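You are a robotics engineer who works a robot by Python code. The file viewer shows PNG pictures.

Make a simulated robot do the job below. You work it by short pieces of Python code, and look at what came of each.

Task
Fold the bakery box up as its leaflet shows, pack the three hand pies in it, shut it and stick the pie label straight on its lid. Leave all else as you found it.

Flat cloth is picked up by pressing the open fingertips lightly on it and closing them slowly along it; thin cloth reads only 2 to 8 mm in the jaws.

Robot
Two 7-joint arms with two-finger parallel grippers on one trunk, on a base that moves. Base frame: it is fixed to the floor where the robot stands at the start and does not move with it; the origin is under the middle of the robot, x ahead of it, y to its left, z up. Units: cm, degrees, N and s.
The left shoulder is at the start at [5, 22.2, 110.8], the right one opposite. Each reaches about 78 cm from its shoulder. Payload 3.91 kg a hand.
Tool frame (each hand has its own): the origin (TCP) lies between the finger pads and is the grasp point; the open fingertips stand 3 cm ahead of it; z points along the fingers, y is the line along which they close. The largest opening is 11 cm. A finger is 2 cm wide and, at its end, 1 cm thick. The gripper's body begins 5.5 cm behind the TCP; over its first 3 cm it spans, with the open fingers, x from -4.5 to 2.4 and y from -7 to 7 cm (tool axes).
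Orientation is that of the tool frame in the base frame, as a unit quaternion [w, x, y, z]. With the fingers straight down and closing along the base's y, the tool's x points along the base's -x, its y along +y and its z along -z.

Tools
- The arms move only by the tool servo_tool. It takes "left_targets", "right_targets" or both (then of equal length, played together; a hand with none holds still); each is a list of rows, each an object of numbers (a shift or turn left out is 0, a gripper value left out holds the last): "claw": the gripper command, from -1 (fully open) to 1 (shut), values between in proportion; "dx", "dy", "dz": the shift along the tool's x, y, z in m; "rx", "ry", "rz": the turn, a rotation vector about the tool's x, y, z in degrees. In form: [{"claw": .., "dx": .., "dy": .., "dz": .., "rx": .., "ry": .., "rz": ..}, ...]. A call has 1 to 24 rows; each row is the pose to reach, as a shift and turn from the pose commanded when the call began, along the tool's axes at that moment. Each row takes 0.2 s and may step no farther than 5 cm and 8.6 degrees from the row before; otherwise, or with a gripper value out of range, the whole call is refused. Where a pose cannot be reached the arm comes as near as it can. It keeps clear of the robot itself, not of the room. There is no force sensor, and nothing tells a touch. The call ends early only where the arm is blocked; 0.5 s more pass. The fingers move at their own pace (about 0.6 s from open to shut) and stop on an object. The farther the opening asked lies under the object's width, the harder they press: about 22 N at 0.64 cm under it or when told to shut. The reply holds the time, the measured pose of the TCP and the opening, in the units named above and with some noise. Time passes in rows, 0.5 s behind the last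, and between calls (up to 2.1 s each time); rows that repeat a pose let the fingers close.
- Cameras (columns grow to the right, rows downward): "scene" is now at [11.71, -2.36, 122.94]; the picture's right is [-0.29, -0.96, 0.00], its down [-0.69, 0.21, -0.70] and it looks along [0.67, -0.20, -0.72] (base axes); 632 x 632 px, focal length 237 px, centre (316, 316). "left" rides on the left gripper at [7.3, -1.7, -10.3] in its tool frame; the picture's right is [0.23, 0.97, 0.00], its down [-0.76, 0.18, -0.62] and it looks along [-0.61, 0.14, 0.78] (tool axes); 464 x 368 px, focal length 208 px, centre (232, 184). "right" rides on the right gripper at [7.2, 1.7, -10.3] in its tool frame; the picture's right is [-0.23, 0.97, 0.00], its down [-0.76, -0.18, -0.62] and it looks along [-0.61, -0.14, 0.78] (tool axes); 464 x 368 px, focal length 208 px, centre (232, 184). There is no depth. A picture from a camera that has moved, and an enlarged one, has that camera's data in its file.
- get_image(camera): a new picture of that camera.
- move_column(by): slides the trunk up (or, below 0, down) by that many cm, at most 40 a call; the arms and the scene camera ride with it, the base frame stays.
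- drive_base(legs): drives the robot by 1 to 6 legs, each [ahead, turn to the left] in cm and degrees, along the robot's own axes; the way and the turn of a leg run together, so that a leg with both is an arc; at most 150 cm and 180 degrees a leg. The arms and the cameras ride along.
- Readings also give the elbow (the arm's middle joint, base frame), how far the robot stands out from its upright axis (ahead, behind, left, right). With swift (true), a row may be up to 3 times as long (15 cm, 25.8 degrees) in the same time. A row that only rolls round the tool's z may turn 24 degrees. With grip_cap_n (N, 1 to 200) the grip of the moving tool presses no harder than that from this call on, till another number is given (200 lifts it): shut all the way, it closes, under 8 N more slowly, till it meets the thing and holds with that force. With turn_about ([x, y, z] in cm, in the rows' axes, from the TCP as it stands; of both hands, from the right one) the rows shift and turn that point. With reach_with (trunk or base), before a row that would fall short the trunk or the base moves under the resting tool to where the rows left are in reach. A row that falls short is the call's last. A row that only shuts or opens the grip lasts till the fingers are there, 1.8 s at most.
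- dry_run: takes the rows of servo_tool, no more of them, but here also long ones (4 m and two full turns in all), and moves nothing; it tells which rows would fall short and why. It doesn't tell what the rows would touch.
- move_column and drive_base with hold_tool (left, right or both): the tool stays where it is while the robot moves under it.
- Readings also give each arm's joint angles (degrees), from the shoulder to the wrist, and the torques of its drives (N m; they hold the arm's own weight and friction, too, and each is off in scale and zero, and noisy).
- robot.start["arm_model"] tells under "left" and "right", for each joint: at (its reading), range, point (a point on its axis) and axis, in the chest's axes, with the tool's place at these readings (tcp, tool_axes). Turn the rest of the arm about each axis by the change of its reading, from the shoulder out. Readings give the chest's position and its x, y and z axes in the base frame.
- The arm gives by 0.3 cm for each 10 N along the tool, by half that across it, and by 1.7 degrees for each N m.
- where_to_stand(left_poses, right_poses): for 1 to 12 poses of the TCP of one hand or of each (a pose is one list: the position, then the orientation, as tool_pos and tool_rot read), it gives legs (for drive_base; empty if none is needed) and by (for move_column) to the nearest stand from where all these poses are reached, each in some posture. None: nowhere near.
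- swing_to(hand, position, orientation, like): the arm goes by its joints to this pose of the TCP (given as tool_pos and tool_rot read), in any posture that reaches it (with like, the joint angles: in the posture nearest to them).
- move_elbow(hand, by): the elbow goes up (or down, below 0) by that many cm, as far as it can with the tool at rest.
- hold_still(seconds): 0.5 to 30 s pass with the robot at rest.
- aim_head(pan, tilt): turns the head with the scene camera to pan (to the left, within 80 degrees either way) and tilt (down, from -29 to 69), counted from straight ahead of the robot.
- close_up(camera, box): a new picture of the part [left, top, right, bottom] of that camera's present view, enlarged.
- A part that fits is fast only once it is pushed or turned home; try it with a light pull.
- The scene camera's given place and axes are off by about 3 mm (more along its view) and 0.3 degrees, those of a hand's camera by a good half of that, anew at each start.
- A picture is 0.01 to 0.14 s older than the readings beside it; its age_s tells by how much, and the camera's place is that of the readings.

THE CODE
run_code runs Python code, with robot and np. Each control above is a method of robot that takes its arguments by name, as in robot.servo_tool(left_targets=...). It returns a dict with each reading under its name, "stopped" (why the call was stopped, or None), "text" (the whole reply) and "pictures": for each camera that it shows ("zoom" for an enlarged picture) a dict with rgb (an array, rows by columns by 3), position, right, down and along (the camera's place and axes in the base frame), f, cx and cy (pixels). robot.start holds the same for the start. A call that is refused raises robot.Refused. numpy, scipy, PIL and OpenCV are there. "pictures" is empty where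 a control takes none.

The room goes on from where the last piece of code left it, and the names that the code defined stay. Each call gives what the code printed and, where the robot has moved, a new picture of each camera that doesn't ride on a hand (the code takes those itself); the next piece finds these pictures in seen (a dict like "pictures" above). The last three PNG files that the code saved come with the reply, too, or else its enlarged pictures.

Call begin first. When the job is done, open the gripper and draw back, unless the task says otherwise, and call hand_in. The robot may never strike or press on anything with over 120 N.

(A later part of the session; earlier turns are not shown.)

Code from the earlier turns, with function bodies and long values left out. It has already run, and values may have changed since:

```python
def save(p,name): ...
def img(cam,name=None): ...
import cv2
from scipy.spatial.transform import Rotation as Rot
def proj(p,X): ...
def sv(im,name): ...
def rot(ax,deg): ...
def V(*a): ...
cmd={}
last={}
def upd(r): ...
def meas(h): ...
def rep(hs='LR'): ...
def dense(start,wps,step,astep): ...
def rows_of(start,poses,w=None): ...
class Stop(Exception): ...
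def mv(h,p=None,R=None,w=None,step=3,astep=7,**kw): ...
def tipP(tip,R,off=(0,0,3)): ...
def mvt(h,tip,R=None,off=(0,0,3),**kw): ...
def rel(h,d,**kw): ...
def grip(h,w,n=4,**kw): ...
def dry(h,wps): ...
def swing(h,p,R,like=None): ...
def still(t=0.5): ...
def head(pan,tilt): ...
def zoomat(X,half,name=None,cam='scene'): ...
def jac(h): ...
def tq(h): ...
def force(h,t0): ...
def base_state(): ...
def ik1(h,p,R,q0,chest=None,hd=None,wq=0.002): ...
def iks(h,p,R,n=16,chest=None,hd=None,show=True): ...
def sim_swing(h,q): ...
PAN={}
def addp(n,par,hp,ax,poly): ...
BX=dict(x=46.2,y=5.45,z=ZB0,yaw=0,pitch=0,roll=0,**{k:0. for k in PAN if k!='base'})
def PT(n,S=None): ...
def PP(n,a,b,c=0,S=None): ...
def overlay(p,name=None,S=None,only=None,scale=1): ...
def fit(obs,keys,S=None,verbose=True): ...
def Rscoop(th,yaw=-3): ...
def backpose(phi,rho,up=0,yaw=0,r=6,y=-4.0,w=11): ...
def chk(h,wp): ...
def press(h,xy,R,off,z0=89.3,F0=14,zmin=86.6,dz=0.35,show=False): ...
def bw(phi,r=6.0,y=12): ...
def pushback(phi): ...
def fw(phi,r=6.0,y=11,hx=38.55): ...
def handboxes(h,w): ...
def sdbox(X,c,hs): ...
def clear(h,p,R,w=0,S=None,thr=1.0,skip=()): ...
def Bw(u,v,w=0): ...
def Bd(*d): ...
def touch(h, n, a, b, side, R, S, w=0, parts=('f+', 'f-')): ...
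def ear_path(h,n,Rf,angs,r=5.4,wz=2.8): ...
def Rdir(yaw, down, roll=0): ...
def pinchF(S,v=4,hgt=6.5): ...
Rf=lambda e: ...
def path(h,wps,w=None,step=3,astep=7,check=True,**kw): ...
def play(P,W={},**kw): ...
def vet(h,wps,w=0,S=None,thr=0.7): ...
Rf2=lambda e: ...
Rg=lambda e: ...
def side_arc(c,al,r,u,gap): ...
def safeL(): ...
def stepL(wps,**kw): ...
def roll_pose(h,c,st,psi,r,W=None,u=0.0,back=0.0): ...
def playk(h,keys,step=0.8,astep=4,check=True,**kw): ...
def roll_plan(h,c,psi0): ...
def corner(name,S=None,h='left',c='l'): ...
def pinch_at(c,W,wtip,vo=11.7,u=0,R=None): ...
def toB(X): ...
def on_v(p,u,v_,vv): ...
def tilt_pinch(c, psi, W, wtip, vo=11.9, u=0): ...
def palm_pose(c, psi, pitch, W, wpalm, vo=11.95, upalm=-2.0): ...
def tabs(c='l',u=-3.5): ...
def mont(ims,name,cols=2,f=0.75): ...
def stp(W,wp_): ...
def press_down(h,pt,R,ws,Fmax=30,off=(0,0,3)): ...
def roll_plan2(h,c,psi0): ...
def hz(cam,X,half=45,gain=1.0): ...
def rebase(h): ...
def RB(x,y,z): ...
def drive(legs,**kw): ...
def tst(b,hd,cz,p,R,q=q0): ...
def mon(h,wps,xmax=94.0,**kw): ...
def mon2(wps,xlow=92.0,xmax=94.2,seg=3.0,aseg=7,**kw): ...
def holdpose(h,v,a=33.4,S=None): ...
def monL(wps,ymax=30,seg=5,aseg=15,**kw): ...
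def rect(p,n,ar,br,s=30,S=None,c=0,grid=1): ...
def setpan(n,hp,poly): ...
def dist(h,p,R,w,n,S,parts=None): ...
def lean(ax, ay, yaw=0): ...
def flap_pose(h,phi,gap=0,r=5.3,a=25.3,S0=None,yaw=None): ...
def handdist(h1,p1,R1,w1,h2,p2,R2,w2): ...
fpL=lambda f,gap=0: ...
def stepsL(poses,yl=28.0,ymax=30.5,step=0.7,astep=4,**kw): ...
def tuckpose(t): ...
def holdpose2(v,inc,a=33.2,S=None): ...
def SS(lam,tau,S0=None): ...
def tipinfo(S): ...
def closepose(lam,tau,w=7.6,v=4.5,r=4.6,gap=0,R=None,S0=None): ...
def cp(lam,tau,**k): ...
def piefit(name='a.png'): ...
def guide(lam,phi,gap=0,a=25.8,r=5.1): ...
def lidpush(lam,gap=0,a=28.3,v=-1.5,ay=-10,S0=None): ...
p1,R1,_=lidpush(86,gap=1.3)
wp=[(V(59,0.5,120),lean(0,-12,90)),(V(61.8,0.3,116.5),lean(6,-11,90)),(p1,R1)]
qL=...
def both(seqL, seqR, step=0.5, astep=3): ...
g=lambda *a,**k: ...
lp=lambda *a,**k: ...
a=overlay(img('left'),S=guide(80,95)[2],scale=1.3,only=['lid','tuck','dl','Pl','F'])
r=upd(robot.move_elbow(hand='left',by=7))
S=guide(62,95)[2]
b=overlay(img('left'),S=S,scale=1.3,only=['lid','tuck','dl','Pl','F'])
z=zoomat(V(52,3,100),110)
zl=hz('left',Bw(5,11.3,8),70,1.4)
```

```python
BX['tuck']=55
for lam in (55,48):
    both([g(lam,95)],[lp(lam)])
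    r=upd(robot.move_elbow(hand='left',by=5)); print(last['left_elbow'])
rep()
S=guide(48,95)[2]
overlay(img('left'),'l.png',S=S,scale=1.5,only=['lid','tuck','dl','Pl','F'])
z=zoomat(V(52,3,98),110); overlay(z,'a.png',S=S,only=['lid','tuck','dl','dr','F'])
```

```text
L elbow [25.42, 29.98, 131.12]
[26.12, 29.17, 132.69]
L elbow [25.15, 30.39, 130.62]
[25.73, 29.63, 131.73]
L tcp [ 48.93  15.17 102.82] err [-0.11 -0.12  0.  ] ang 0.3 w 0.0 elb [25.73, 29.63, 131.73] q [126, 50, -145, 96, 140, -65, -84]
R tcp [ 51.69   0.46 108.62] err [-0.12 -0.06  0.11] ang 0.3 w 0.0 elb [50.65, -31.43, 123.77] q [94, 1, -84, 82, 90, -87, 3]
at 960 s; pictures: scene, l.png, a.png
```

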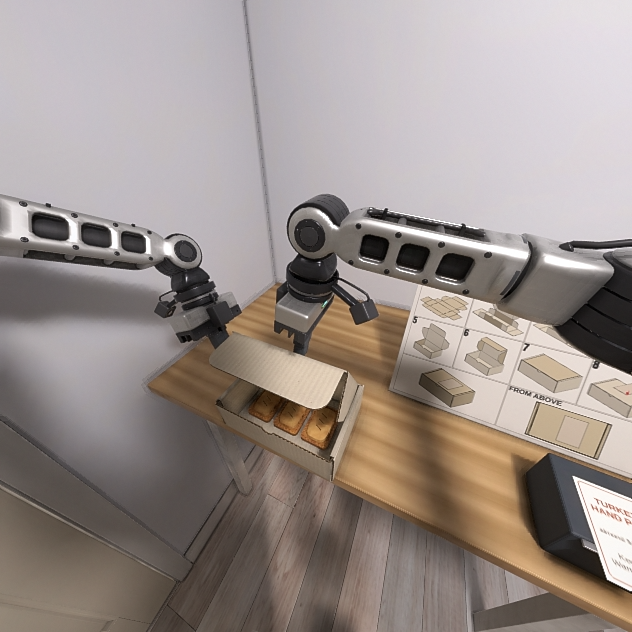

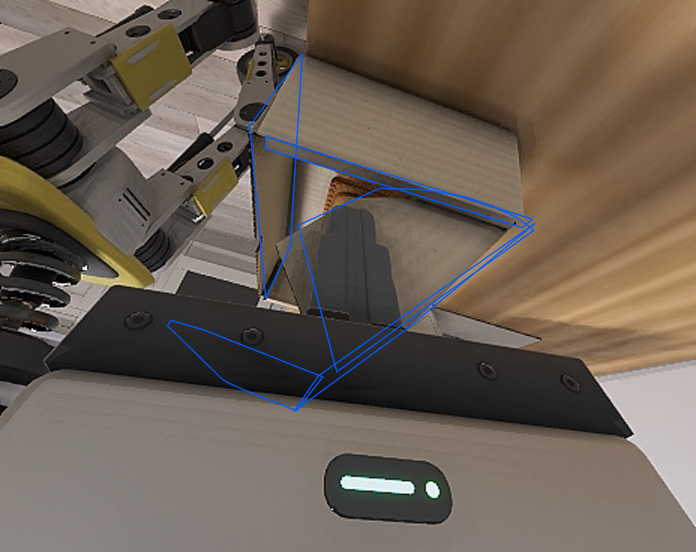

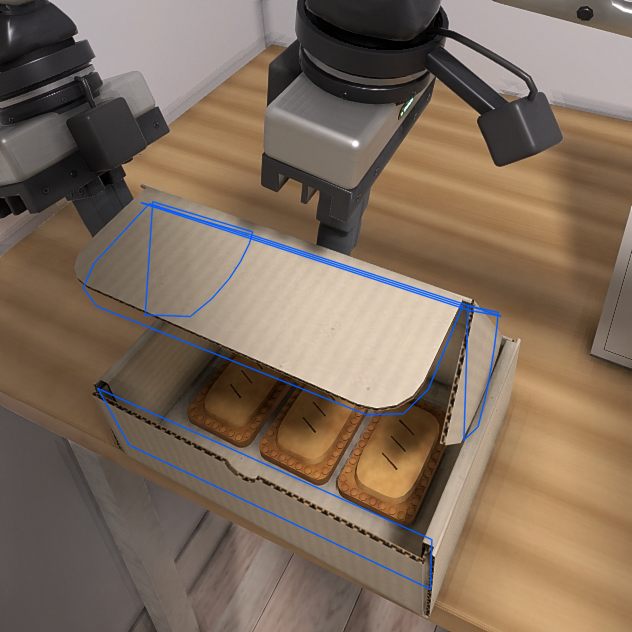

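```python
zl=hz('left',Bw(1,11.3,8),85,1.4); save(zl,'l.png')
zB=zoomat(Bw(1,-11,9),48); save(zB,'a.png')
overlay(img('right'),'r.png',S=S,scale=1.5,only=['lid','tuck','dl','Pl','F','B'])
```

```text
at 960 s; pictures: l.png, a.png, r.png
```

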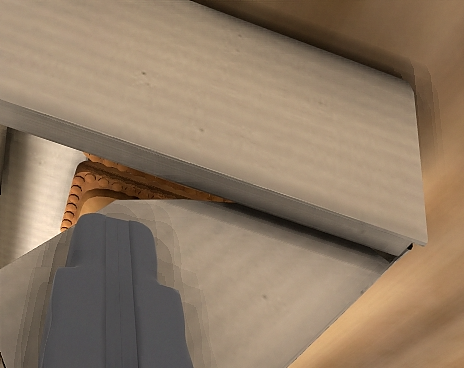

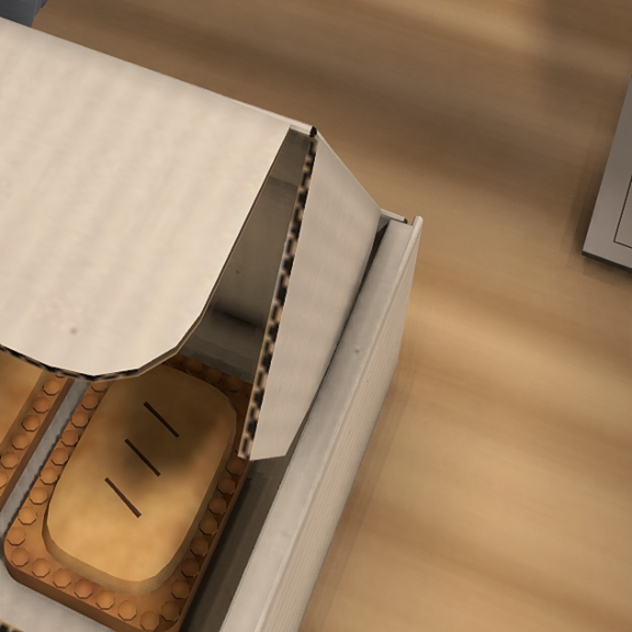

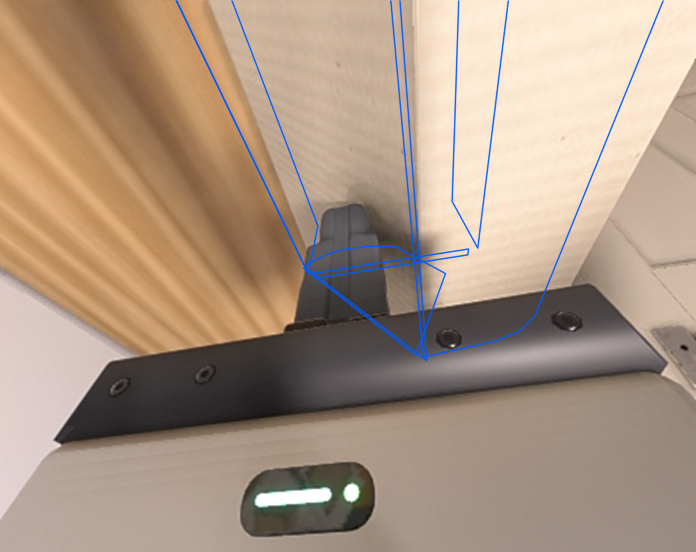

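```python
z=zoomat(V(50,3,96),100); save(z,'a.png')
zl=robot.close_up(camera='left',box=[130,10,390,216])['pictures']['zoom']; sv(np.clip(np.asarray(zl['rgb'])*1.3,0,255),'l.png')
```

```text
at 960 s; pictures: a.png, l.png
```

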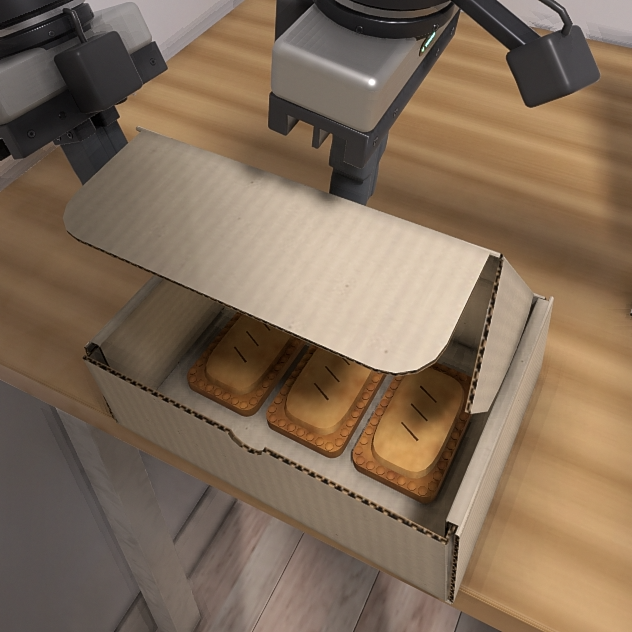

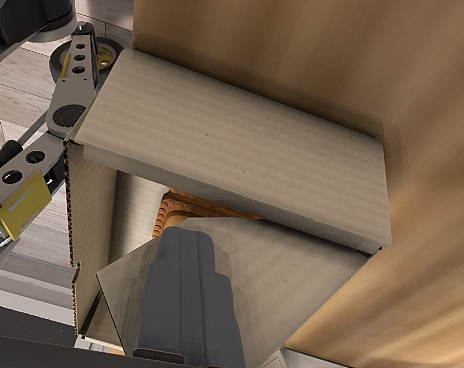

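```python
print(PAN['Sl'][1],PAN['Sl'][3],PAN['Pl'][3],PAN['Il'][3])
BX['lid']=44
fit([(z,'F',(-15.5,11.75,-0.3),(84,359)),(z,'F',(-15.5,-11.75,-0.3),(446,545)),(z,'lid',(30.85,-10.9,-0.3),(503,253)),(z,'lid',(30.85,10.9,-0.3),(136,128)),(z,'tuck',(38.2,-8.2,-0.15),(392,375)),(z,'tuck',(38.2,8.2,-0.15),(78,238)),
     (zl,'F',(-15.5,11.75,-0.3),(66,140)),(zl,'base',(7.8,12.1,-0.1),(383,135)),(zl,'base',(-7.8,12.1,-0.1),(126,48))],['x','y','yaw','lid','tuck'])
print('lambda',180-BX['B']-BX['lid'])
S=dict(BX,dl=93,dr=88); overlay(z,'a.png',S=S,only=['lid','tuck','dl','dr','F','Pl','Pr']); overlay(img('right'),'r.png',S=S,scale=1.5,only=['lid','tuck','F','B'])
Rn,t=PT('lid'); print('finger on lid',(meas('R')[0]+meas('R')[1]@V(0,1,3)-t)@Rn)
```

```text
[ 0.  11.9  0. ] [[-7.9 11.9  0. ]
 [-7.9 20.1  0. ]
 [ 7.9 20.1  0. ]
 [ 7.9 11.9  0. ]] [[-7.45 20.1   0.  ]
 [-7.45 20.9   0.  ]
 [ 7.45 20.9   0.  ]
 [ 7.45 20.1   0.  ]] [[-7.45 20.9   0.  ]
 [-7.2  28.65  0.  ]
 [ 7.2  28.65  0.  ]
 [ 7.45 20.9   0.  ]]
{'x': 50.28, 'y': 2.12, 'yaw': -2.14, 'lid': 43.58, 'tuck': 52.69} res [  1.  -0.   5.  -2.   3.   6.  10.   5.  -7.  -6.  10.   3. -11.  -8.   4.   4.  -0.  -6.]
lambda 50.81706857328296
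finger on lid [28.1  -1.11 -0.18]
at 960 s; pictures: a.png, r.png
```

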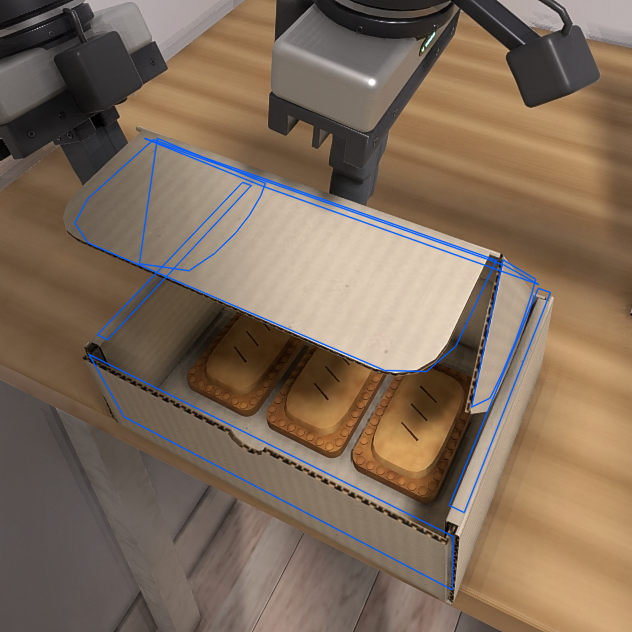

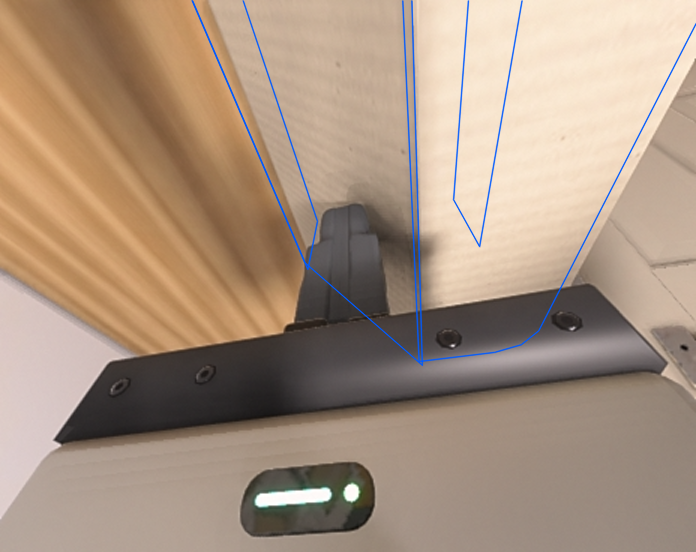

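```python
OBS=[(z,'F',(-15.5,11.75,-0.3),(84,359)),(z,'F',(-15.5,-11.75,-0.3),(446,545)),(z,'F',(-7.8,-11.75,-0.3),(447,602)),(z,'lid',(30.85,-10.9,-0.3),(503,253)),(z,'lid',(30.85,10.9,-0.3),(136,128)),(z,'tuck',(38.2,-8.2,-0.15),(392,375)),(z,'tuck',(38.2,8.2,-0.15),(78,238)),
     (zl,'F',(-15.5,11.75,-0.3),(66,140)),(zl,'base',(7.9,12.1,-0.1),(383,135)),(zl,'base',(-7.9,12.1,-0.1),(126,48)),(zl,'Sl',(7.9,20.0,-0.3),(391,245)),(z,'Sr',(7.9,-20.0,-0.3),(552,298))]
S=dict(BX); fit(OBS,['x','y','z','yaw','pitch','roll','lid','tuck','B'],S)
S.update(dl=93,dr=88); overlay(z,'a.png',S=S,only=['lid','tuck','dl','dr','F','Pl','Pr']); overlay(zl,'l.png',S=S,only=['lid','tuck','dl','Sl','F','Pl'])
for u in (-7.9,7.9):
    for v in (-12,12): print(u,v,PP('base',u,v,-0.3,S))
```

```text
{'x': 50.09, 'y': 1.99, 'z': 87.98, 'yaw': -2.44, 'pitch': 1.56, 'roll': 0.3, 'lid': 5.88, 'tuck': 68.36, 'B': 112.06} res [  4.  -1.   7.   1.   3.   0.   5.   3.   4.  -3. -10.  -2.   2.   2.  -8.  -4.   1.   1.  -4.  -6.   8.  -1.   7.  -0.]
-7.9 -12 [41.68 -9.67 87.83]
-7.9 12 [42.71 14.31 87.96]
7.9 -12 [ 57.46 -10.34  87.4 ]
7.9 12 [58.49 13.64 87.53]
at 960 s; pictures: a.png, l.png
```

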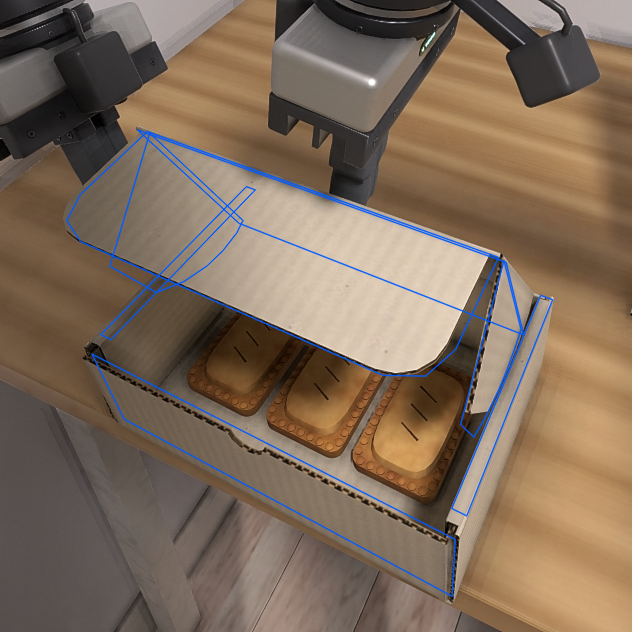

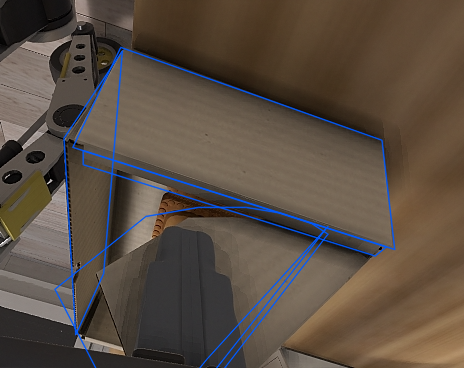

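```python
BX['B']=90.5; fit(OBS,['x','y','yaw','lid','tuck']); lam0=180-BX['B']-BX['lid']; print('lambda',lam0)
Rn,t=PT('lid'); fa=(meas('R')[0]+meas('R')[1]@V(0,1,3)-t)@Rn; print('finger on lid',fa)
def lp2(lam,a,v=-1.3,gap=0):
    p,R,S=lidpush(lam,gap=gap,a=a,v=v); return p,R
print(cmd['R'][0],lp2(lam0,fa[0])[0],lp2(42,fa[0]-0.8)[0])
```

```text
{'x': 50.14, 'y': 2.03, 'yaw': -2.39, 'lid': 36.16, 'tuck': 56.65} res [  1.   1.   4.   2.   3.  -2.   3.   4.   7.   1.  -9.  -4.   6.   2. -12.  -7.   3.   6.  -4.  -6.   7.   4.   6.  -5.]
lambda 53.336012962384
finger on lid [27.58 -1.01 -0.24]
[ 51.81   0.52 108.51] [ 51.84   0.14 108.68] [ 50.57   0.19 106.59]
at 960 s; pictures: none, as the robot has not moved
```

```python
dR=cmd['R'][0]-lp2(lam0,fa[0])[0]; dR[2]=0
def lp3(lam,a): p,R=lp2(lam,a); return p+dR,R
path('R',[lp3(48,27.1),lp3(42,26.7)],step=0.4); rep()
S=SS(42,56.6); S.update(dl=93,dr=88)
z=zoomat(V(50,3,96),100); overlay(z,'a.png',S=S,only=['lid','tuck','dr','F','Pr'])
zl=robot.close_up(camera='left',box=[130,10,390,216])['pictures']['zoom']; zl['rgb']=np.clip(np.asarray(zl['rgb'])*1.3,0,255); overlay(zl,'l.png',S=S,only=['lid','dl','Sl','F'])
```

```text
L tcp [ 48.94  15.19 102.83] err [-0.1  -0.1   0.01] ang 0.3 w 0.0 elb [25.73, 29.63, 131.73] q [126, 50, -145, 96, 140, -65, -83]
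R tcp [ 50.63   0.47 106.55] err [ 0.02 -0.1   0.01] ang 0.4 w 0.0 elb [50.89, -31.64, 122.54] q [92, 1, -85, 86, 88, -85, 6]
at 962 s; pictures: scene, a.png, l.png
```

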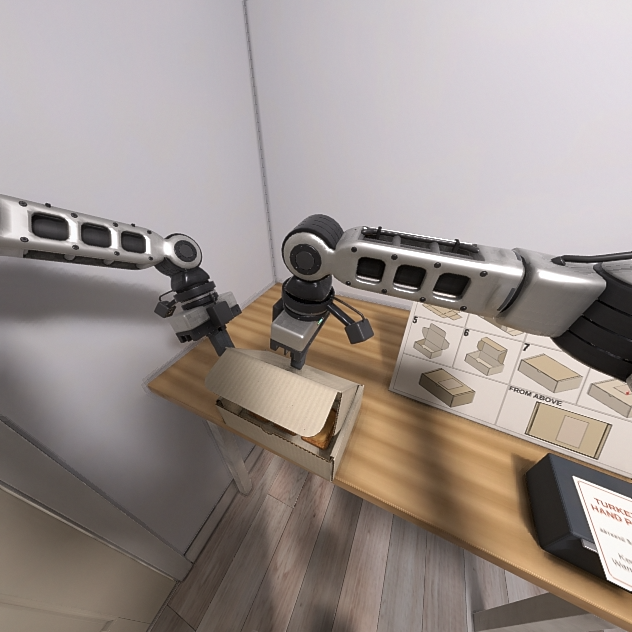

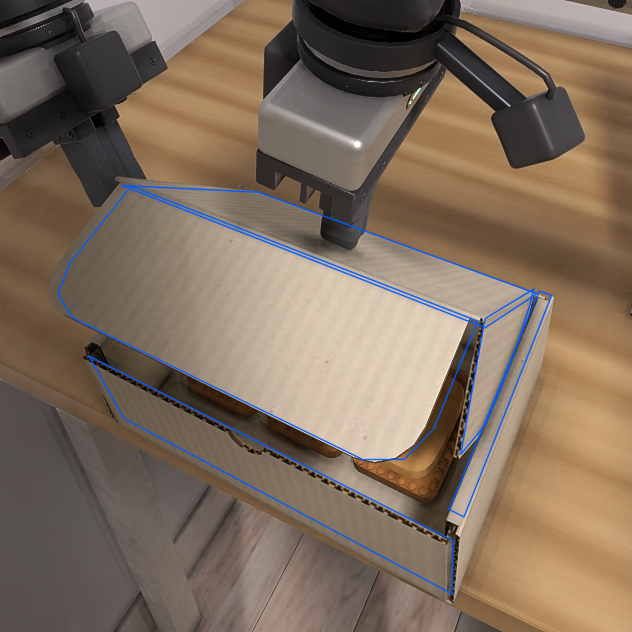

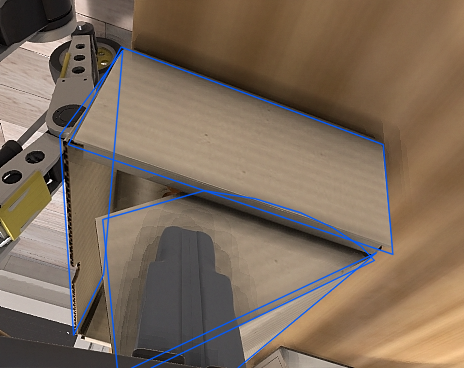

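```python
S=SS(42,56.6); S.update(dl=90,dr=88); BX.update(S)
Rs=rot('z',-2.4)@lean(12,22,-90)
ps=touch('L','B',11.6,4.5,-1,Rs,BX); print(ps,clear('L',ps,Rs,0,thr=1.5),'hh %.1f'%handdist('L',ps,Rs,0,'R',*cmd['R'],0))
wpL=[(cmd['L'][0]+V(1.0,1.2,0.3),cmd['L'][1]),(V(57,16.5,103.5),Rs),(V(61.5,13,100),Rs),(ps+V(1.8,0,2),Rs),(ps+V(1.3,0,0),Rs)]
print(vet('L',wpL[1:],0,thr=0.6)); chk('L',wpL)
stepsL(dense(cmd['L'],wpL,3,12),yl=28.5,ymax=30.8,step=1.2,astep=6)
path('R',[lp3(l,26.7) for l in (34,26,19)],step=0.5); rep()
S=SS(19,56.6)
z=zoomat(V(50,3,95),100); overlay(z,'a.png',S=S,only=['lid','tuck','dr','F','Pr'])
overlay(img('left'),'l.png',S=S,scale=1.5); overlay(img('right'),'r.png',S=S,scale=1.5,only=['lid','tuck','F','B'])
```

```text
[60.03  7.22 94.81] [('f+', 'B', 1.0), ('f+up', 'B', 1.5), ('f-', 'B', 0.1), ('f-up', 'B', 0.1), ('f-', 'lid', 1.1), ('f-up', 'lid', 0.3), ('body', 'lid', 1.1), ('body', 'dl', 1.2)] hh 6.2
  near [ 50.37  15.49 102.93] [('f+', 'dl', 0.4), ('f-', 'dl', 0.4)]
False
every row is in reach
[ 125.   49. -144.   92.  141.  -67.  -86.] 0.0 elb [ 26.  30. 132.] wrist [ 52.  24. 120.] cam [ 49.  27. 110.]
[ 113.   33. -139.   66.  147.  -80.  -92.] 0.0 elb [ 34.  25. 130.] wrist [ 61.  23. 121.] cam [ 57.  27. 111.]
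[ 103.   23. -136.   51.  150.  -81.  -94.] 0.0 elb [ 38.  20. 126.] wrist [ 65.  20. 117.] cam [ 62.  24. 107.]
[ 101.   18. -135.   54.  150.  -74.  -89.] 0.0 elb [ 40.  18. 125.] wrist [ 66.  14. 114.] cam [ 62.  18. 104.]
[  99.   18. -135.   55.  150.  -72.  -89.] 0.0 elb [ 40.  18. 124.] wrist [ 65.  14. 112.] cam [ 62.  18. 102.]
[ 50.   16.5 103.1] err [-0.04  0.02 -0.03] [ 25.8  29.9 130.9] -> [ 26.2  28.9 132.3]
[ 52.4  16.5 103.2] err [ 0.14 -0.11  0.06] [ 28.7  27.7 131.4] -> [ 28.7  27.7 131.4]
[ 54.7  16.5 103.4] err [-0.08 -0.08 -0.08] [ 31.   26.7 130.3] -> [ 31.   26.7 130.3]
[ 57.   16.5 103.5] err [-0.01 -0.14  0.02] [ 33.2  25.3 128.9] -> [ 33.2  25.3 128.9]
[ 58.5  15.3 102.3] err [-0.13 -0.27 -0.11] [ 34.8  24.3 127.2] -> [ 34.8  24.3 127.2]
[ 60.   14.2 101.2] err [-0.14 -0.25 -0.01] [ 36.   23.6 125.4] -> [ 36.   23.6 125.4]
[ 61.5  13.  100. ] err [-0.11 -0.09 -0.16] [ 37.4  21.9 123.8] -> [ 37.4  21.9 123.8]
[61.6 11.1 98.9] err [ 0.07 -0.22 -0.07] [ 37.8  21.2 123.4] -> [ 37.8  21.2 123.4]
[61.7  9.1 97.9] err [ 0.04 -0.16 -0.18] [ 38.2  20.8 122.9] -> [ 38.2  20.8 122.9]
[61.8  7.2 96.8] err [-0.06 -0.13 -0.17] [ 39.   20.  121.8] -> [ 39.   20.  121.8]
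[61.3  7.2 94.8] err [-0.07  0.05 -0.16] [ 38.4  19.8 121.4] -> [ 38.4  19.8 121.4]
L tcp [61.27  7.24 94.67] err [-0.06  0.02 -0.14] ang 0.3 w 0.0 elb [38.39, 19.75, 121.44] q [92, 23, -116, 55, 131, -77, -82]
R tcp [ 48.2    0.68 102.7 ] err [ 0.09  0.01 -0.08] ang 0.2 w 0.0 elb [51.03, -31.16, 121.04] q [90, 0, -89, 92, 81, -82, 14]
at 974 s; pictures: scene, a.png, l.png, r.png
```

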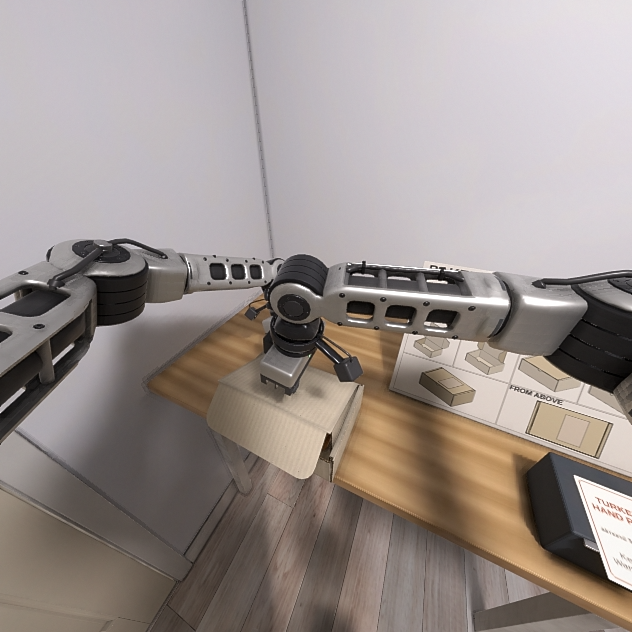

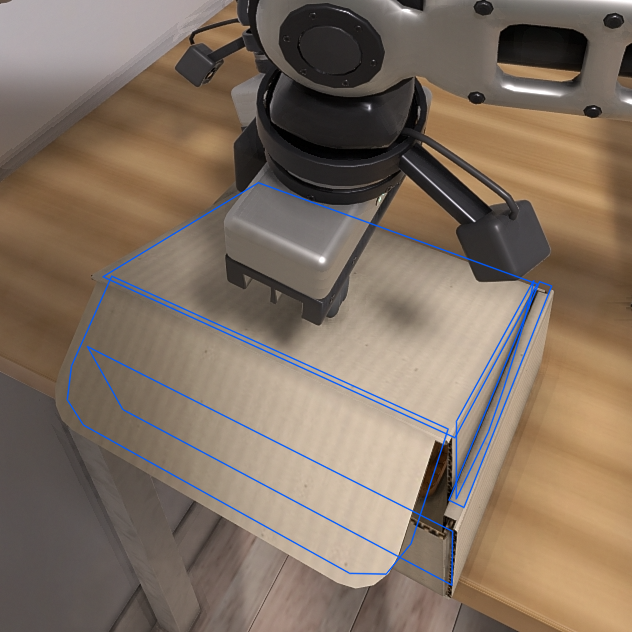

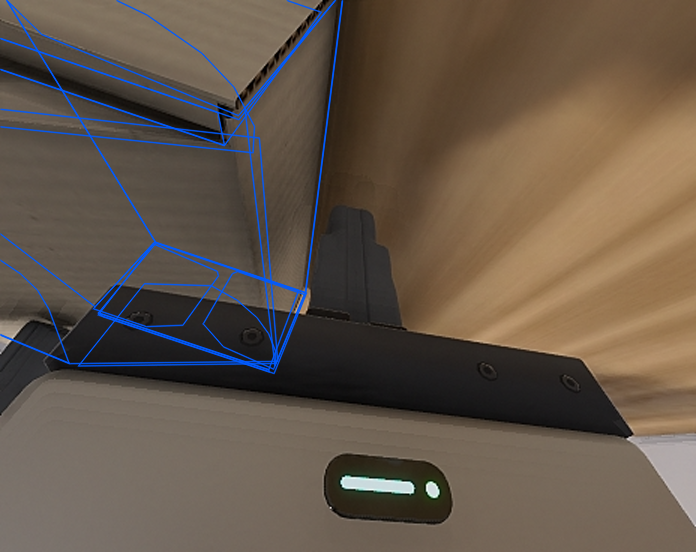

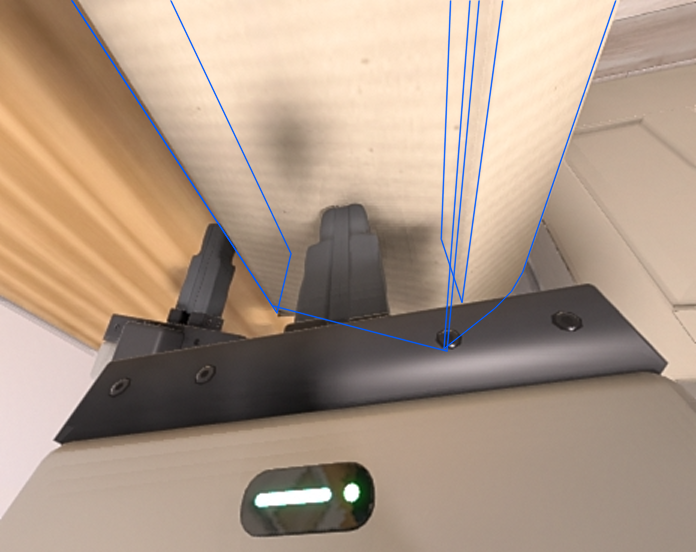

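```python
path('R',[lp3(l,26.7) for l in (26,34,42,50,58)],step=0.7); rep('R')
z=zoomat(V(50,3,97),100); save(z,'a.png'); pr=img('right'); pl=img('left')
S=SS(50,56.6); overlay(pr,'r.png',S=S,scale=1.5,only=['lid','tuck','F','B']); overlay(pl,'l.png',S=S,scale=1.5,only=['lid','B','Sl','dl'])
```

```text
R tcp [ 53.19   0.42 108.48] err [ 0.06 -0.05  0.01] ang 0.4 w 0.0 elb [50.82, -31.74, 123.2] q [92, 1, -83, 79, 90, -88, -1]
at 977 s; pictures: scene, a.png, r.png, l.png
```

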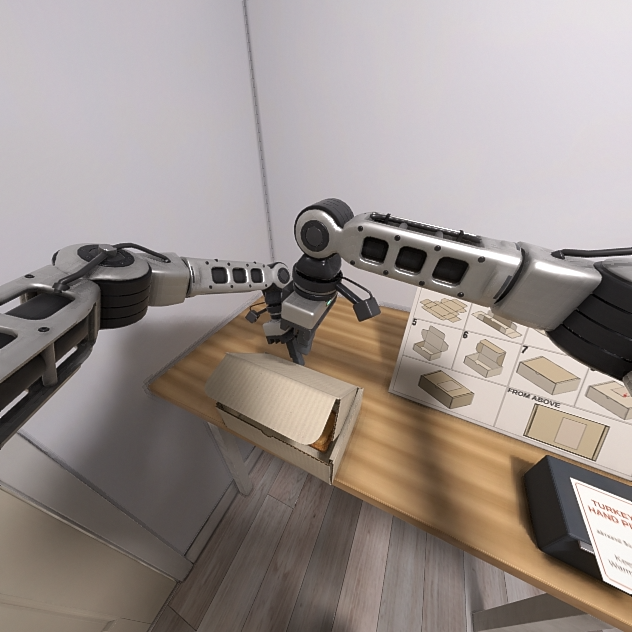

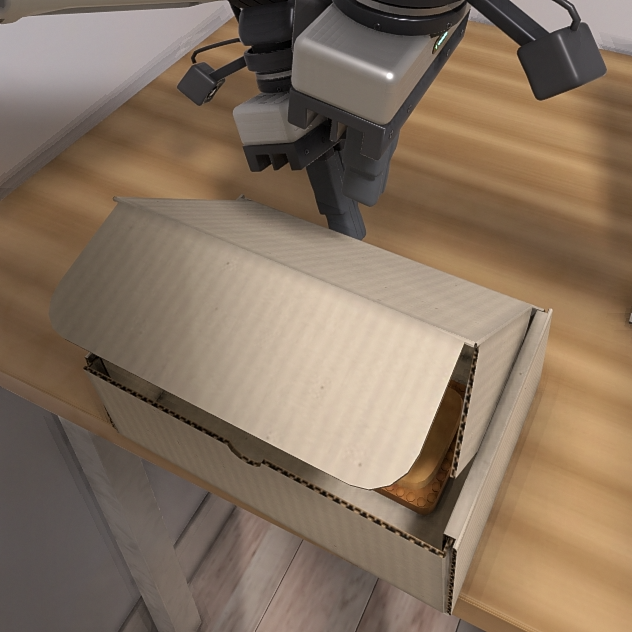

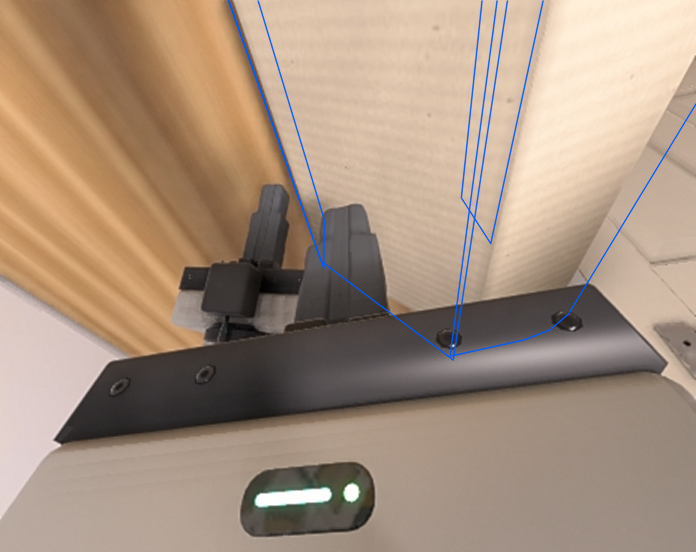

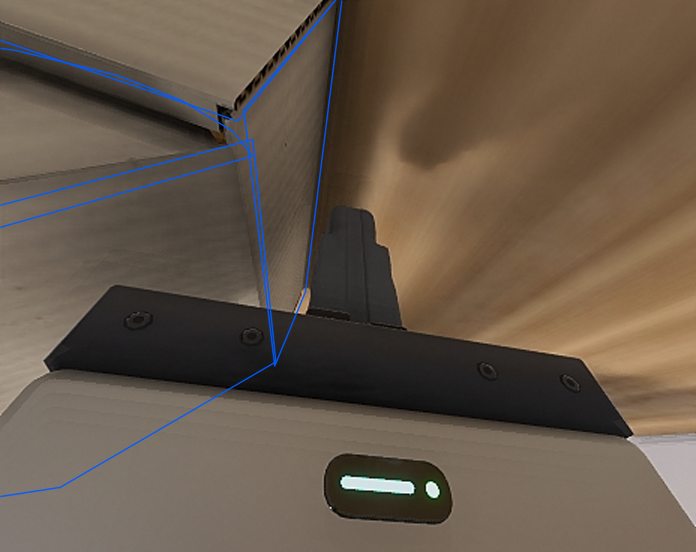

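```python
BX.update(SS(37,56.6))
zS=z
Rv=Rdir(90,50); wp=[(V(50,-8,109),Rdir(90,68)),(V(49,-17,102),Rv)]
print(vet('R',wp,0,thr=1.5)); chk('R',wp); path('R',wp,step=2); rep('R')
pr=img('right'); overlay(pr,'r.png',scale=1.5)
zr=hz('right',Bw(-1,-11,9),150); save(zr,'b.png')
```

```text
near [ 49.75 -10.25 107.25] [('f+', 'lid', 1.5), ('f+', 'dr', 1.4)]
  near [ 49.62 -11.38 106.38] [('f+', 'lid', 1.2), ('f+', 'dr', 1.1)]
  near [ 49.5 -12.5 105.5] [('f+', 'lid', 1.3), ('f+', 'dr', 1.4)]
False
every row is in reach
[ 86.  24. -77. 109.  88. -80.   7.] 0.0 elb [ 51. -43. 121.] wrist [ 50. -15. 127.] cam [ 48. -19. 116.]
[ 69.  54. -78. 128.  81. -53.  -7.] 0.0 elb [ 44. -58. 115.] wrist [ 49. -29. 117.] cam [ 47. -29. 105.]
R tcp [ 48.93 -17.07 101.91] err [-0.07 -0.07 -0.09] ang 0.2 w 0.0 elb [44.0, -57.65, 114.78] q [68, 54, -77, 128, 81, -54, -8]
at 980 s; pictures: scene, r.png, b.png
```

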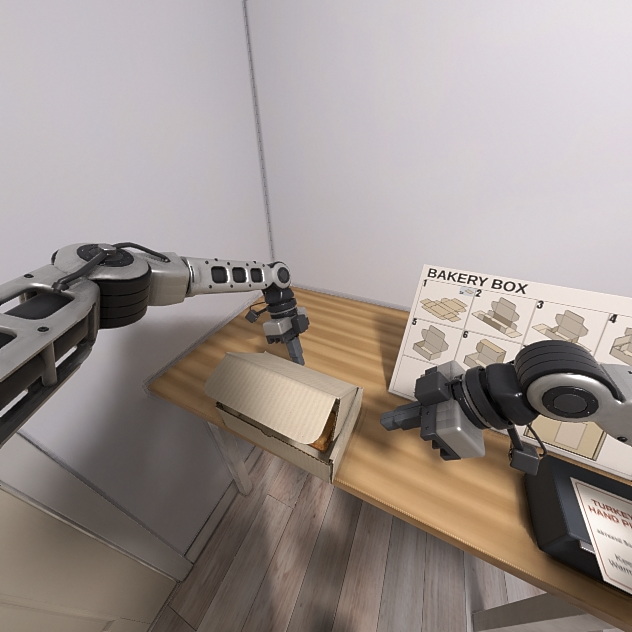

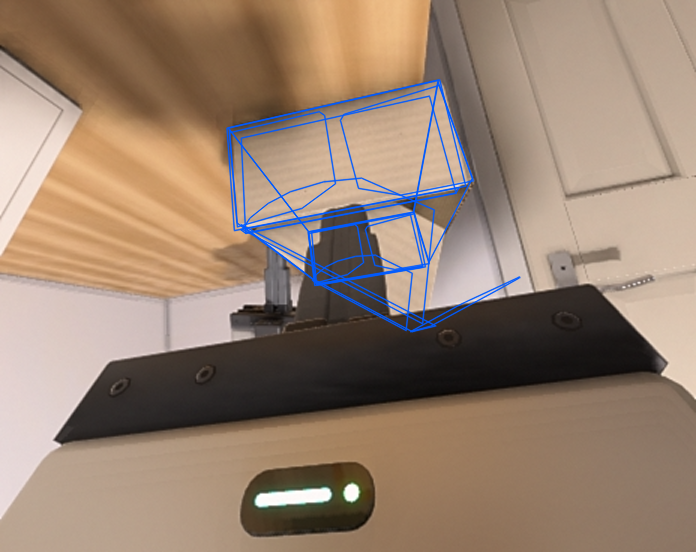

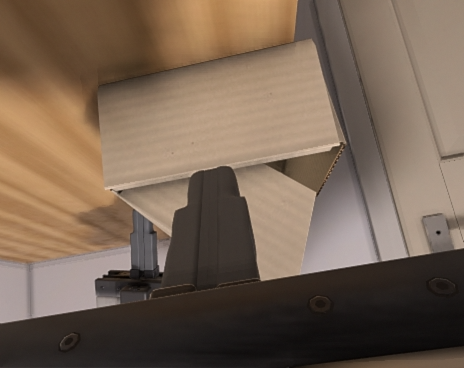

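```python
mv('R',V(47,-17,106),Rdir(90,48),w=9,step=2); rep('R')
zr=hz('right',Bw(-2,-11,10),130)
def side(p,v,ur=(-15,11),wr=(-1,19),s=36):
    H=int((wr[1]-wr[0])*s);W=int((ur[1]-ur[0])*s)
    Wv=wr[1]-(np.arange(H)+.5)/s; U=ur[0]+(np.arange(W)+.5)/s
    R,t=PT('base'); X=np.stack(np.broadcast_arrays(U[None,:],v,Wv[:,None]),-1)@R.T+t
    uv=proj(p,X).astype('float32')-0.5
    im=cv2.remap(np.asarray(p['rgb']).astype('uint8'),uv[...,0],uv[...,1],cv2.INTER_CUBIC)
    for w in np.arange(np.ceil(wr[0]),wr[1]):
        r=int((wr[1]-w)*s); cv2.putText(im,'%g'%w,(2,r+4),0,0.35,(255,0,0),1)
        for u in np.arange(np.ceil(ur[0]),ur[1]): cv2.circle(im,(int((u-ur[0])*s),r),1,(0,0,255),-1)
    for u in np.arange(np.ceil(ur[0]),ur[1]): cv2.putText(im,'%g'%u,(int((u-ur[0])*s)-8,10),0,0.35,(255,0,0),1)
    return im
sv(side(zr,-10.8),'a.png'); save(zr,'b.png')
for n,ab in (('lid',(15.4,-10.9,-0.25)),('lid',(30.75,-10.9,-0.25)),('tuck',(38.2,-8.2,-0.15)),('F',(-15.5,-11.75,-0.15))): print(n,toB(PP(n,*ab)))
```

```text
R tcp [ 47.27 -17.   105.82] err [ 0.27  0.   -0.18] ang 0.1 w 9.03 elb [43.83, -58.44, 116.1] q [71, 55, -73, 133, 84, -56, -3]
lid [  7.98 -10.9    7.6 ]
lid [ -4.28 -10.9   16.84]
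tuck [-11.26  -8.2   14.25]
F [ -8.62 -11.75   7.66]
at 981 s; pictures: scene, a.png, b.png
```

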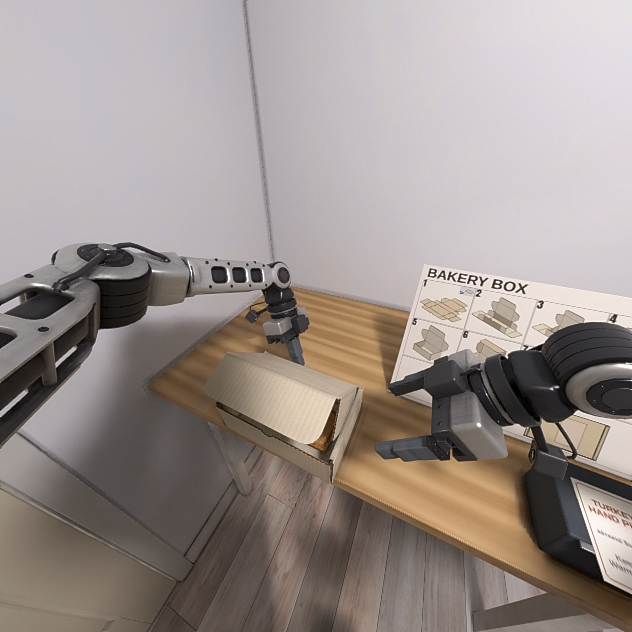

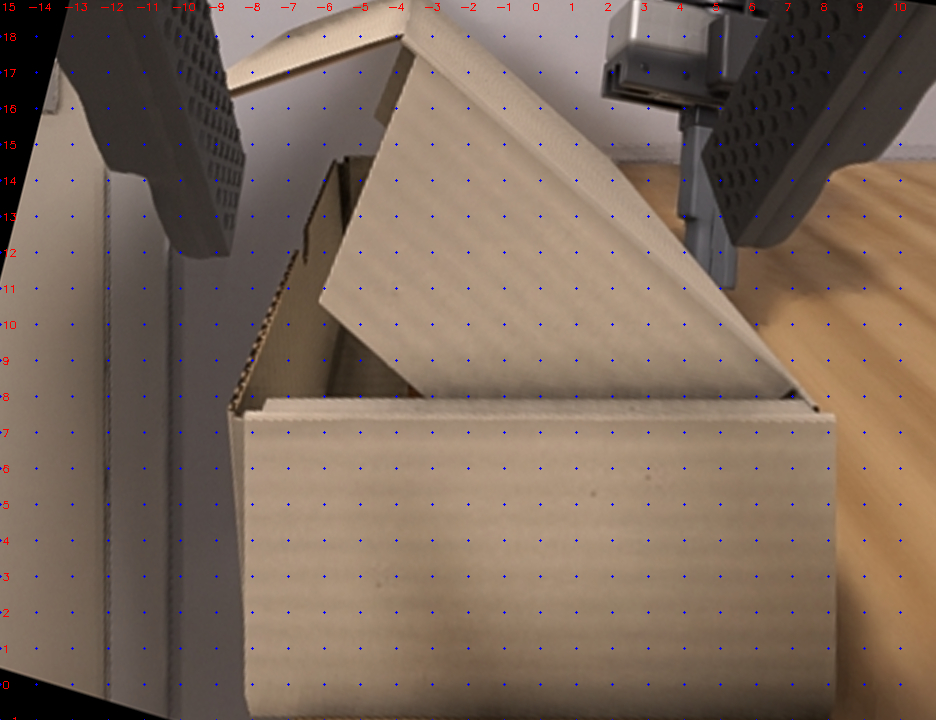

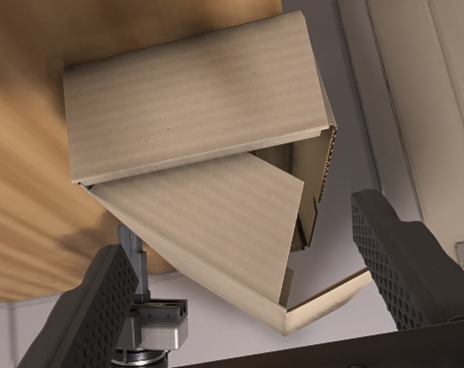

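```python
BX.update(F=87.5,B=91,y=2.4); BX.update(SS(41,59))
for n,hp in (('lid',(15.45,0,-0.15)),('tuck',(30.8,0,-0.15))):
    PAN[n]=(PAN[n][0],np.array(hp,float),PAN[n][2],PAN[n][3])
OBS=[(zS,'F',(-15.6,11.75,-0.3),(85,369)),(zS,'F',(-15.6,-11.75,-0.3),(441,554)),(zS,'lid',(30.9,-10.9,-0.3),(480,345)),(zS,'lid',(30.9,10.9,-0.3),(113,197)),(zS,'tuck',(38.2,-8.2,-0.15),(367,489)),
     (zr,'lid',(30.85,-10.9,-0.3),(287,312)),(zr,'F',(-15.6,-11.75,-0.3),(337,126)),(zr,'Sr',(7.9,-19.9,-0.3),(72,183)),(zr,'Sr',(-7.9,-19.9,-0.3),(331,128)),(zr,'base',(7.9,-12.1,-0.1),(63,68)),(zr,'base',(-7.9,-12.1,-0.1),(303,12)),(zr,'lid',(15.45,-10.9,-0.3),(82,186)),
     (pl,'B',(15.5,11.75,-0.3),(235/1.5,113/1.5))]
fit(OBS,['x','y','yaw','lid','tuck','B','F']); print('lambda',180-BX['B']-BX['lid'])
overlay(zS,'a.png',only=['lid','tuck','F','Pr']); overlay(zr,'b.png',only=['lid','tuck','F','Sr','B'],scale=1.6); overlay(pl,'l.png',only=['lid','B','Sl'],scale=1.5)
```

```text
{'x': 50.01, 'y': 2.28, 'yaw': -2.63, 'lid': 46.84, 'tuck': 78.35, 'B': 92.22, 'F': 86.28} res [-1. -4.  4. -1. -5. -2.  1.  0. -2. -3.  4. -3.  5. -4. -3. -3.  0. -5. -3. -2.  1. -7.  0. -0.  3. -7.]
lambda 40.940292403894595
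at 981 s; pictures: a.png, b.png, l.png
```

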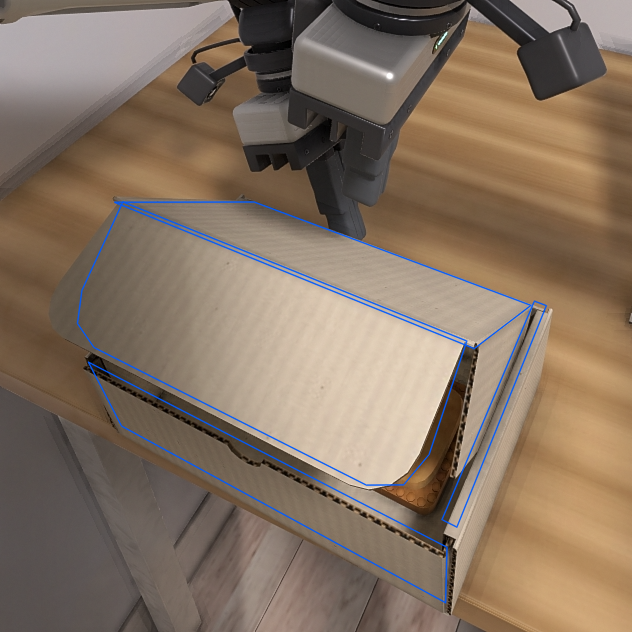

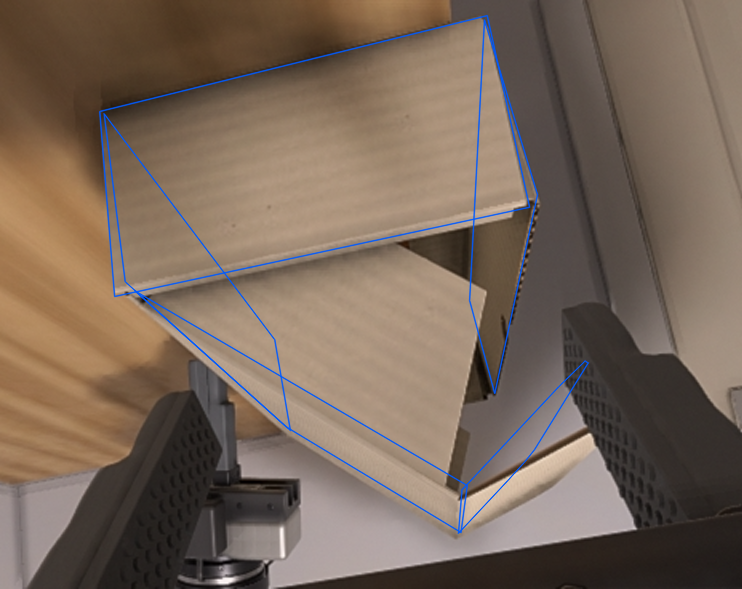

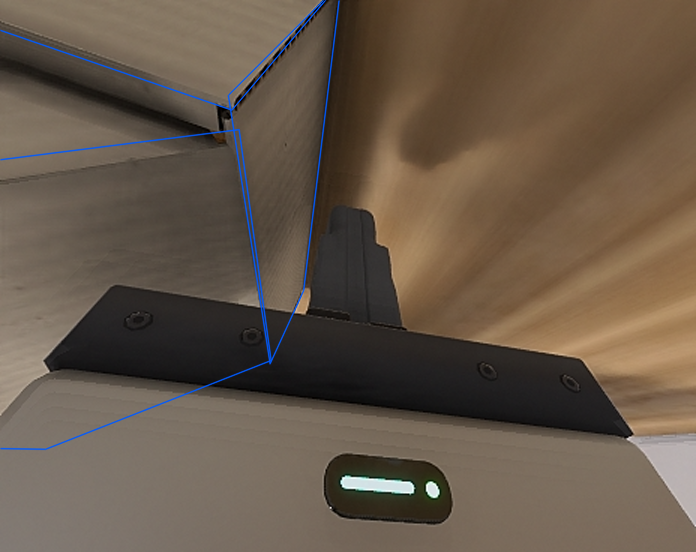

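```python
BX.update(tuck=58)
Rs=rot('z',-2.6)@lean(18,20,-90)
ps=touch('L','B',10.2,4.5,-1,Rs,BX); print(ps,clear('L',ps,Rs,0,thr=1.0))
chk('L',[(ps+V(1,0,0),Rs),(ps,Rs)])
stepsL([(ps+V(1.2,0,0.5),Rs),(ps+V(0.15,0,0),Rs)],step=0.5)
RCL=rot('z',-2.6)@lean(-14,-10,90)
B0=dict(BX)
def st(f): return dict(B0,B=B0['B']+(86-B0['B'])*f,x=B0['x']-0.1*f)
def cp(lam,tau,f,gap=0,w=7.6): return closepose(lam,tau,w=w,v=3,r=4.5,gap=gap,R=RCL,S0=st(f))
KEY=[(41,58,0),(39,72,0.2),(36,85,0.6),(33,95,1),(31,99,1),(27,100,1),(22.5,99,1)]
for k in KEY:
    p,R,S=cp(*k); print(k,p,'tip',tipinfo(S),clear('R',p,R,7.6,S,thr=0.9))
p1,R1,_=cp(41,58,0,gap=1.2)
wp=[(V(47,-14,111),Rdir(90,62)),(p1+V(0,-5,3.5),RCL),(p1+V(0,0,1.5),RCL),(p1,R1)]
grip('R',7.6); print(vet('R',wp,7.6,thr=0.8)); chk('R',wp+[cp(*k)[:2] for k in KEY[-3:]])
path('R',wp,step=1.5); rep()
overlay(img('right'),'r.png',scale=1.5,only=['lid','tuck','F','B']); overlay(img('left'),'l.png',scale=1.5,only=['lid','B','Sl'])
```

```text
[60.13  7.3  93.42] [('f+', 'B', 1.0), ('f-', 'B', 0.1), ('f-up', 'B', 0.4)]
every row is in reach
[  88.   17. -117.   45.  131.  -84.  -85.] 0.0 elb [ 40.  18. 120.] wrist [ 67.  13. 110.] cam [ 63.  17. 101.]
[  89.   20. -118.   51.  131.  -82.  -83.] 0.0 elb [ 39.  19. 121.] wrist [ 66.  13. 110.] cam [ 62.  17. 101.]
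[61.3  7.3 93.9] err [-0.01 -0.06 -0.03] [ 40.4  17.3 120.2] -> [ 40.4  17.3 120.2]
[60.3  7.3 93.4] err [ 0.15 -0.03  0.01] [ 40.   18.6 120. ] -> [ 40.   18.6 120. ]
(41, 58, 0) [ 44.82   4.92 108.77] tip [-2.76  8.12] [('f+', 'tuck', 0.0)]
(39, 72, 0.2) [ 45.07   4.91 107.19] tip [-2.1   5.82] [('f+', 'tuck', 0.1)]
(36, 85, 0.6) [ 45.64   4.88 105.53] tip [-0.94  3.6 ] [('f+', 'tuck', 0.2)]
(33, 95, 1) [ 46.3    4.85 104.21] tip [0.3  1.93] [('f-', 'lid', 0.8), ('f+', 'tuck', 0.2)]
(31, 99, 1) [ 46.44   4.85 103.53] tip [0.71 1.14] [('f-', 'lid', 0.7), ('f+', 'tuck', 0.2)]
(27, 100, 1) [ 46.29   4.85 102.44] tip [ 0.79 -0.03] [('f-', 'lid', 0.3), ('f+', 'tuck', 0.2)]
(22.5, 99, 1) [ 46.05   4.86 101.26] tip [ 0.72 -1.25] [('f-', 'lid', 0.0), ('f+', 'tuck', 0.2)]
True
every row is in reach
[ 87.  39. -74. 126.  92. -75.   9.] 0.0 elb [ 49. -51. 121.] wrist [ 47. -23. 128.] cam [ 45. -25. 117.]
[104.  -2. -83.  99.  88. -91.  26.] 0.0 elb [ 50. -30. 129.] wrist [ 40.  -3. 132.] cam [ 40.  -9. 122.]
[102. -11. -86.  87.  85. -89.  23.] 0.0 elb [ 48. -26. 128.] wrist [ 40.   2. 130.] cam [ 40.  -4. 120.]
[101. -11. -87.  88.  84. -87.  24.] 0.0 elb [ 48. -26. 127.] wrist [ 40.   2. 128.] cam [ 40.  -4. 118.]
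[ 95. -10. -94.  87.  78. -81.  23.] 0.0 elb [ 49. -26. 124.] wrist [ 42.   2. 122.] cam [ 42.  -4. 112.]
[ 94. -10. -95.  87.  77. -80.  24.] 0.0 elb [ 49. -26. 123.] wrist [ 42.   2. 121.] cam [ 42.  -4. 111.]
[ 92. -11. -97.  87.  76. -79.  24.] 0.0 elb [ 49. -26. 123.] wrist [ 41.   2. 119.] cam [ 42.  -4. 109.]
L tcp [60.42  7.25 93.45] err [ 0.14 -0.05  0.03] ang 0.2 w 0.0 elb [39.58, 18.38, 120.27] q [89, 20, -117, 49, 131, -83, -83]
R tcp [ 44.31   4.88 109.86] err [-0.16 -0.06 -0.06] ang 0.2 w 7.61 elb [48.1, -25.6, 126.46] q [100, -11, -87, 88, 83, -88, 24]
at 988 s; pictures: scene, r.png, l.png
```

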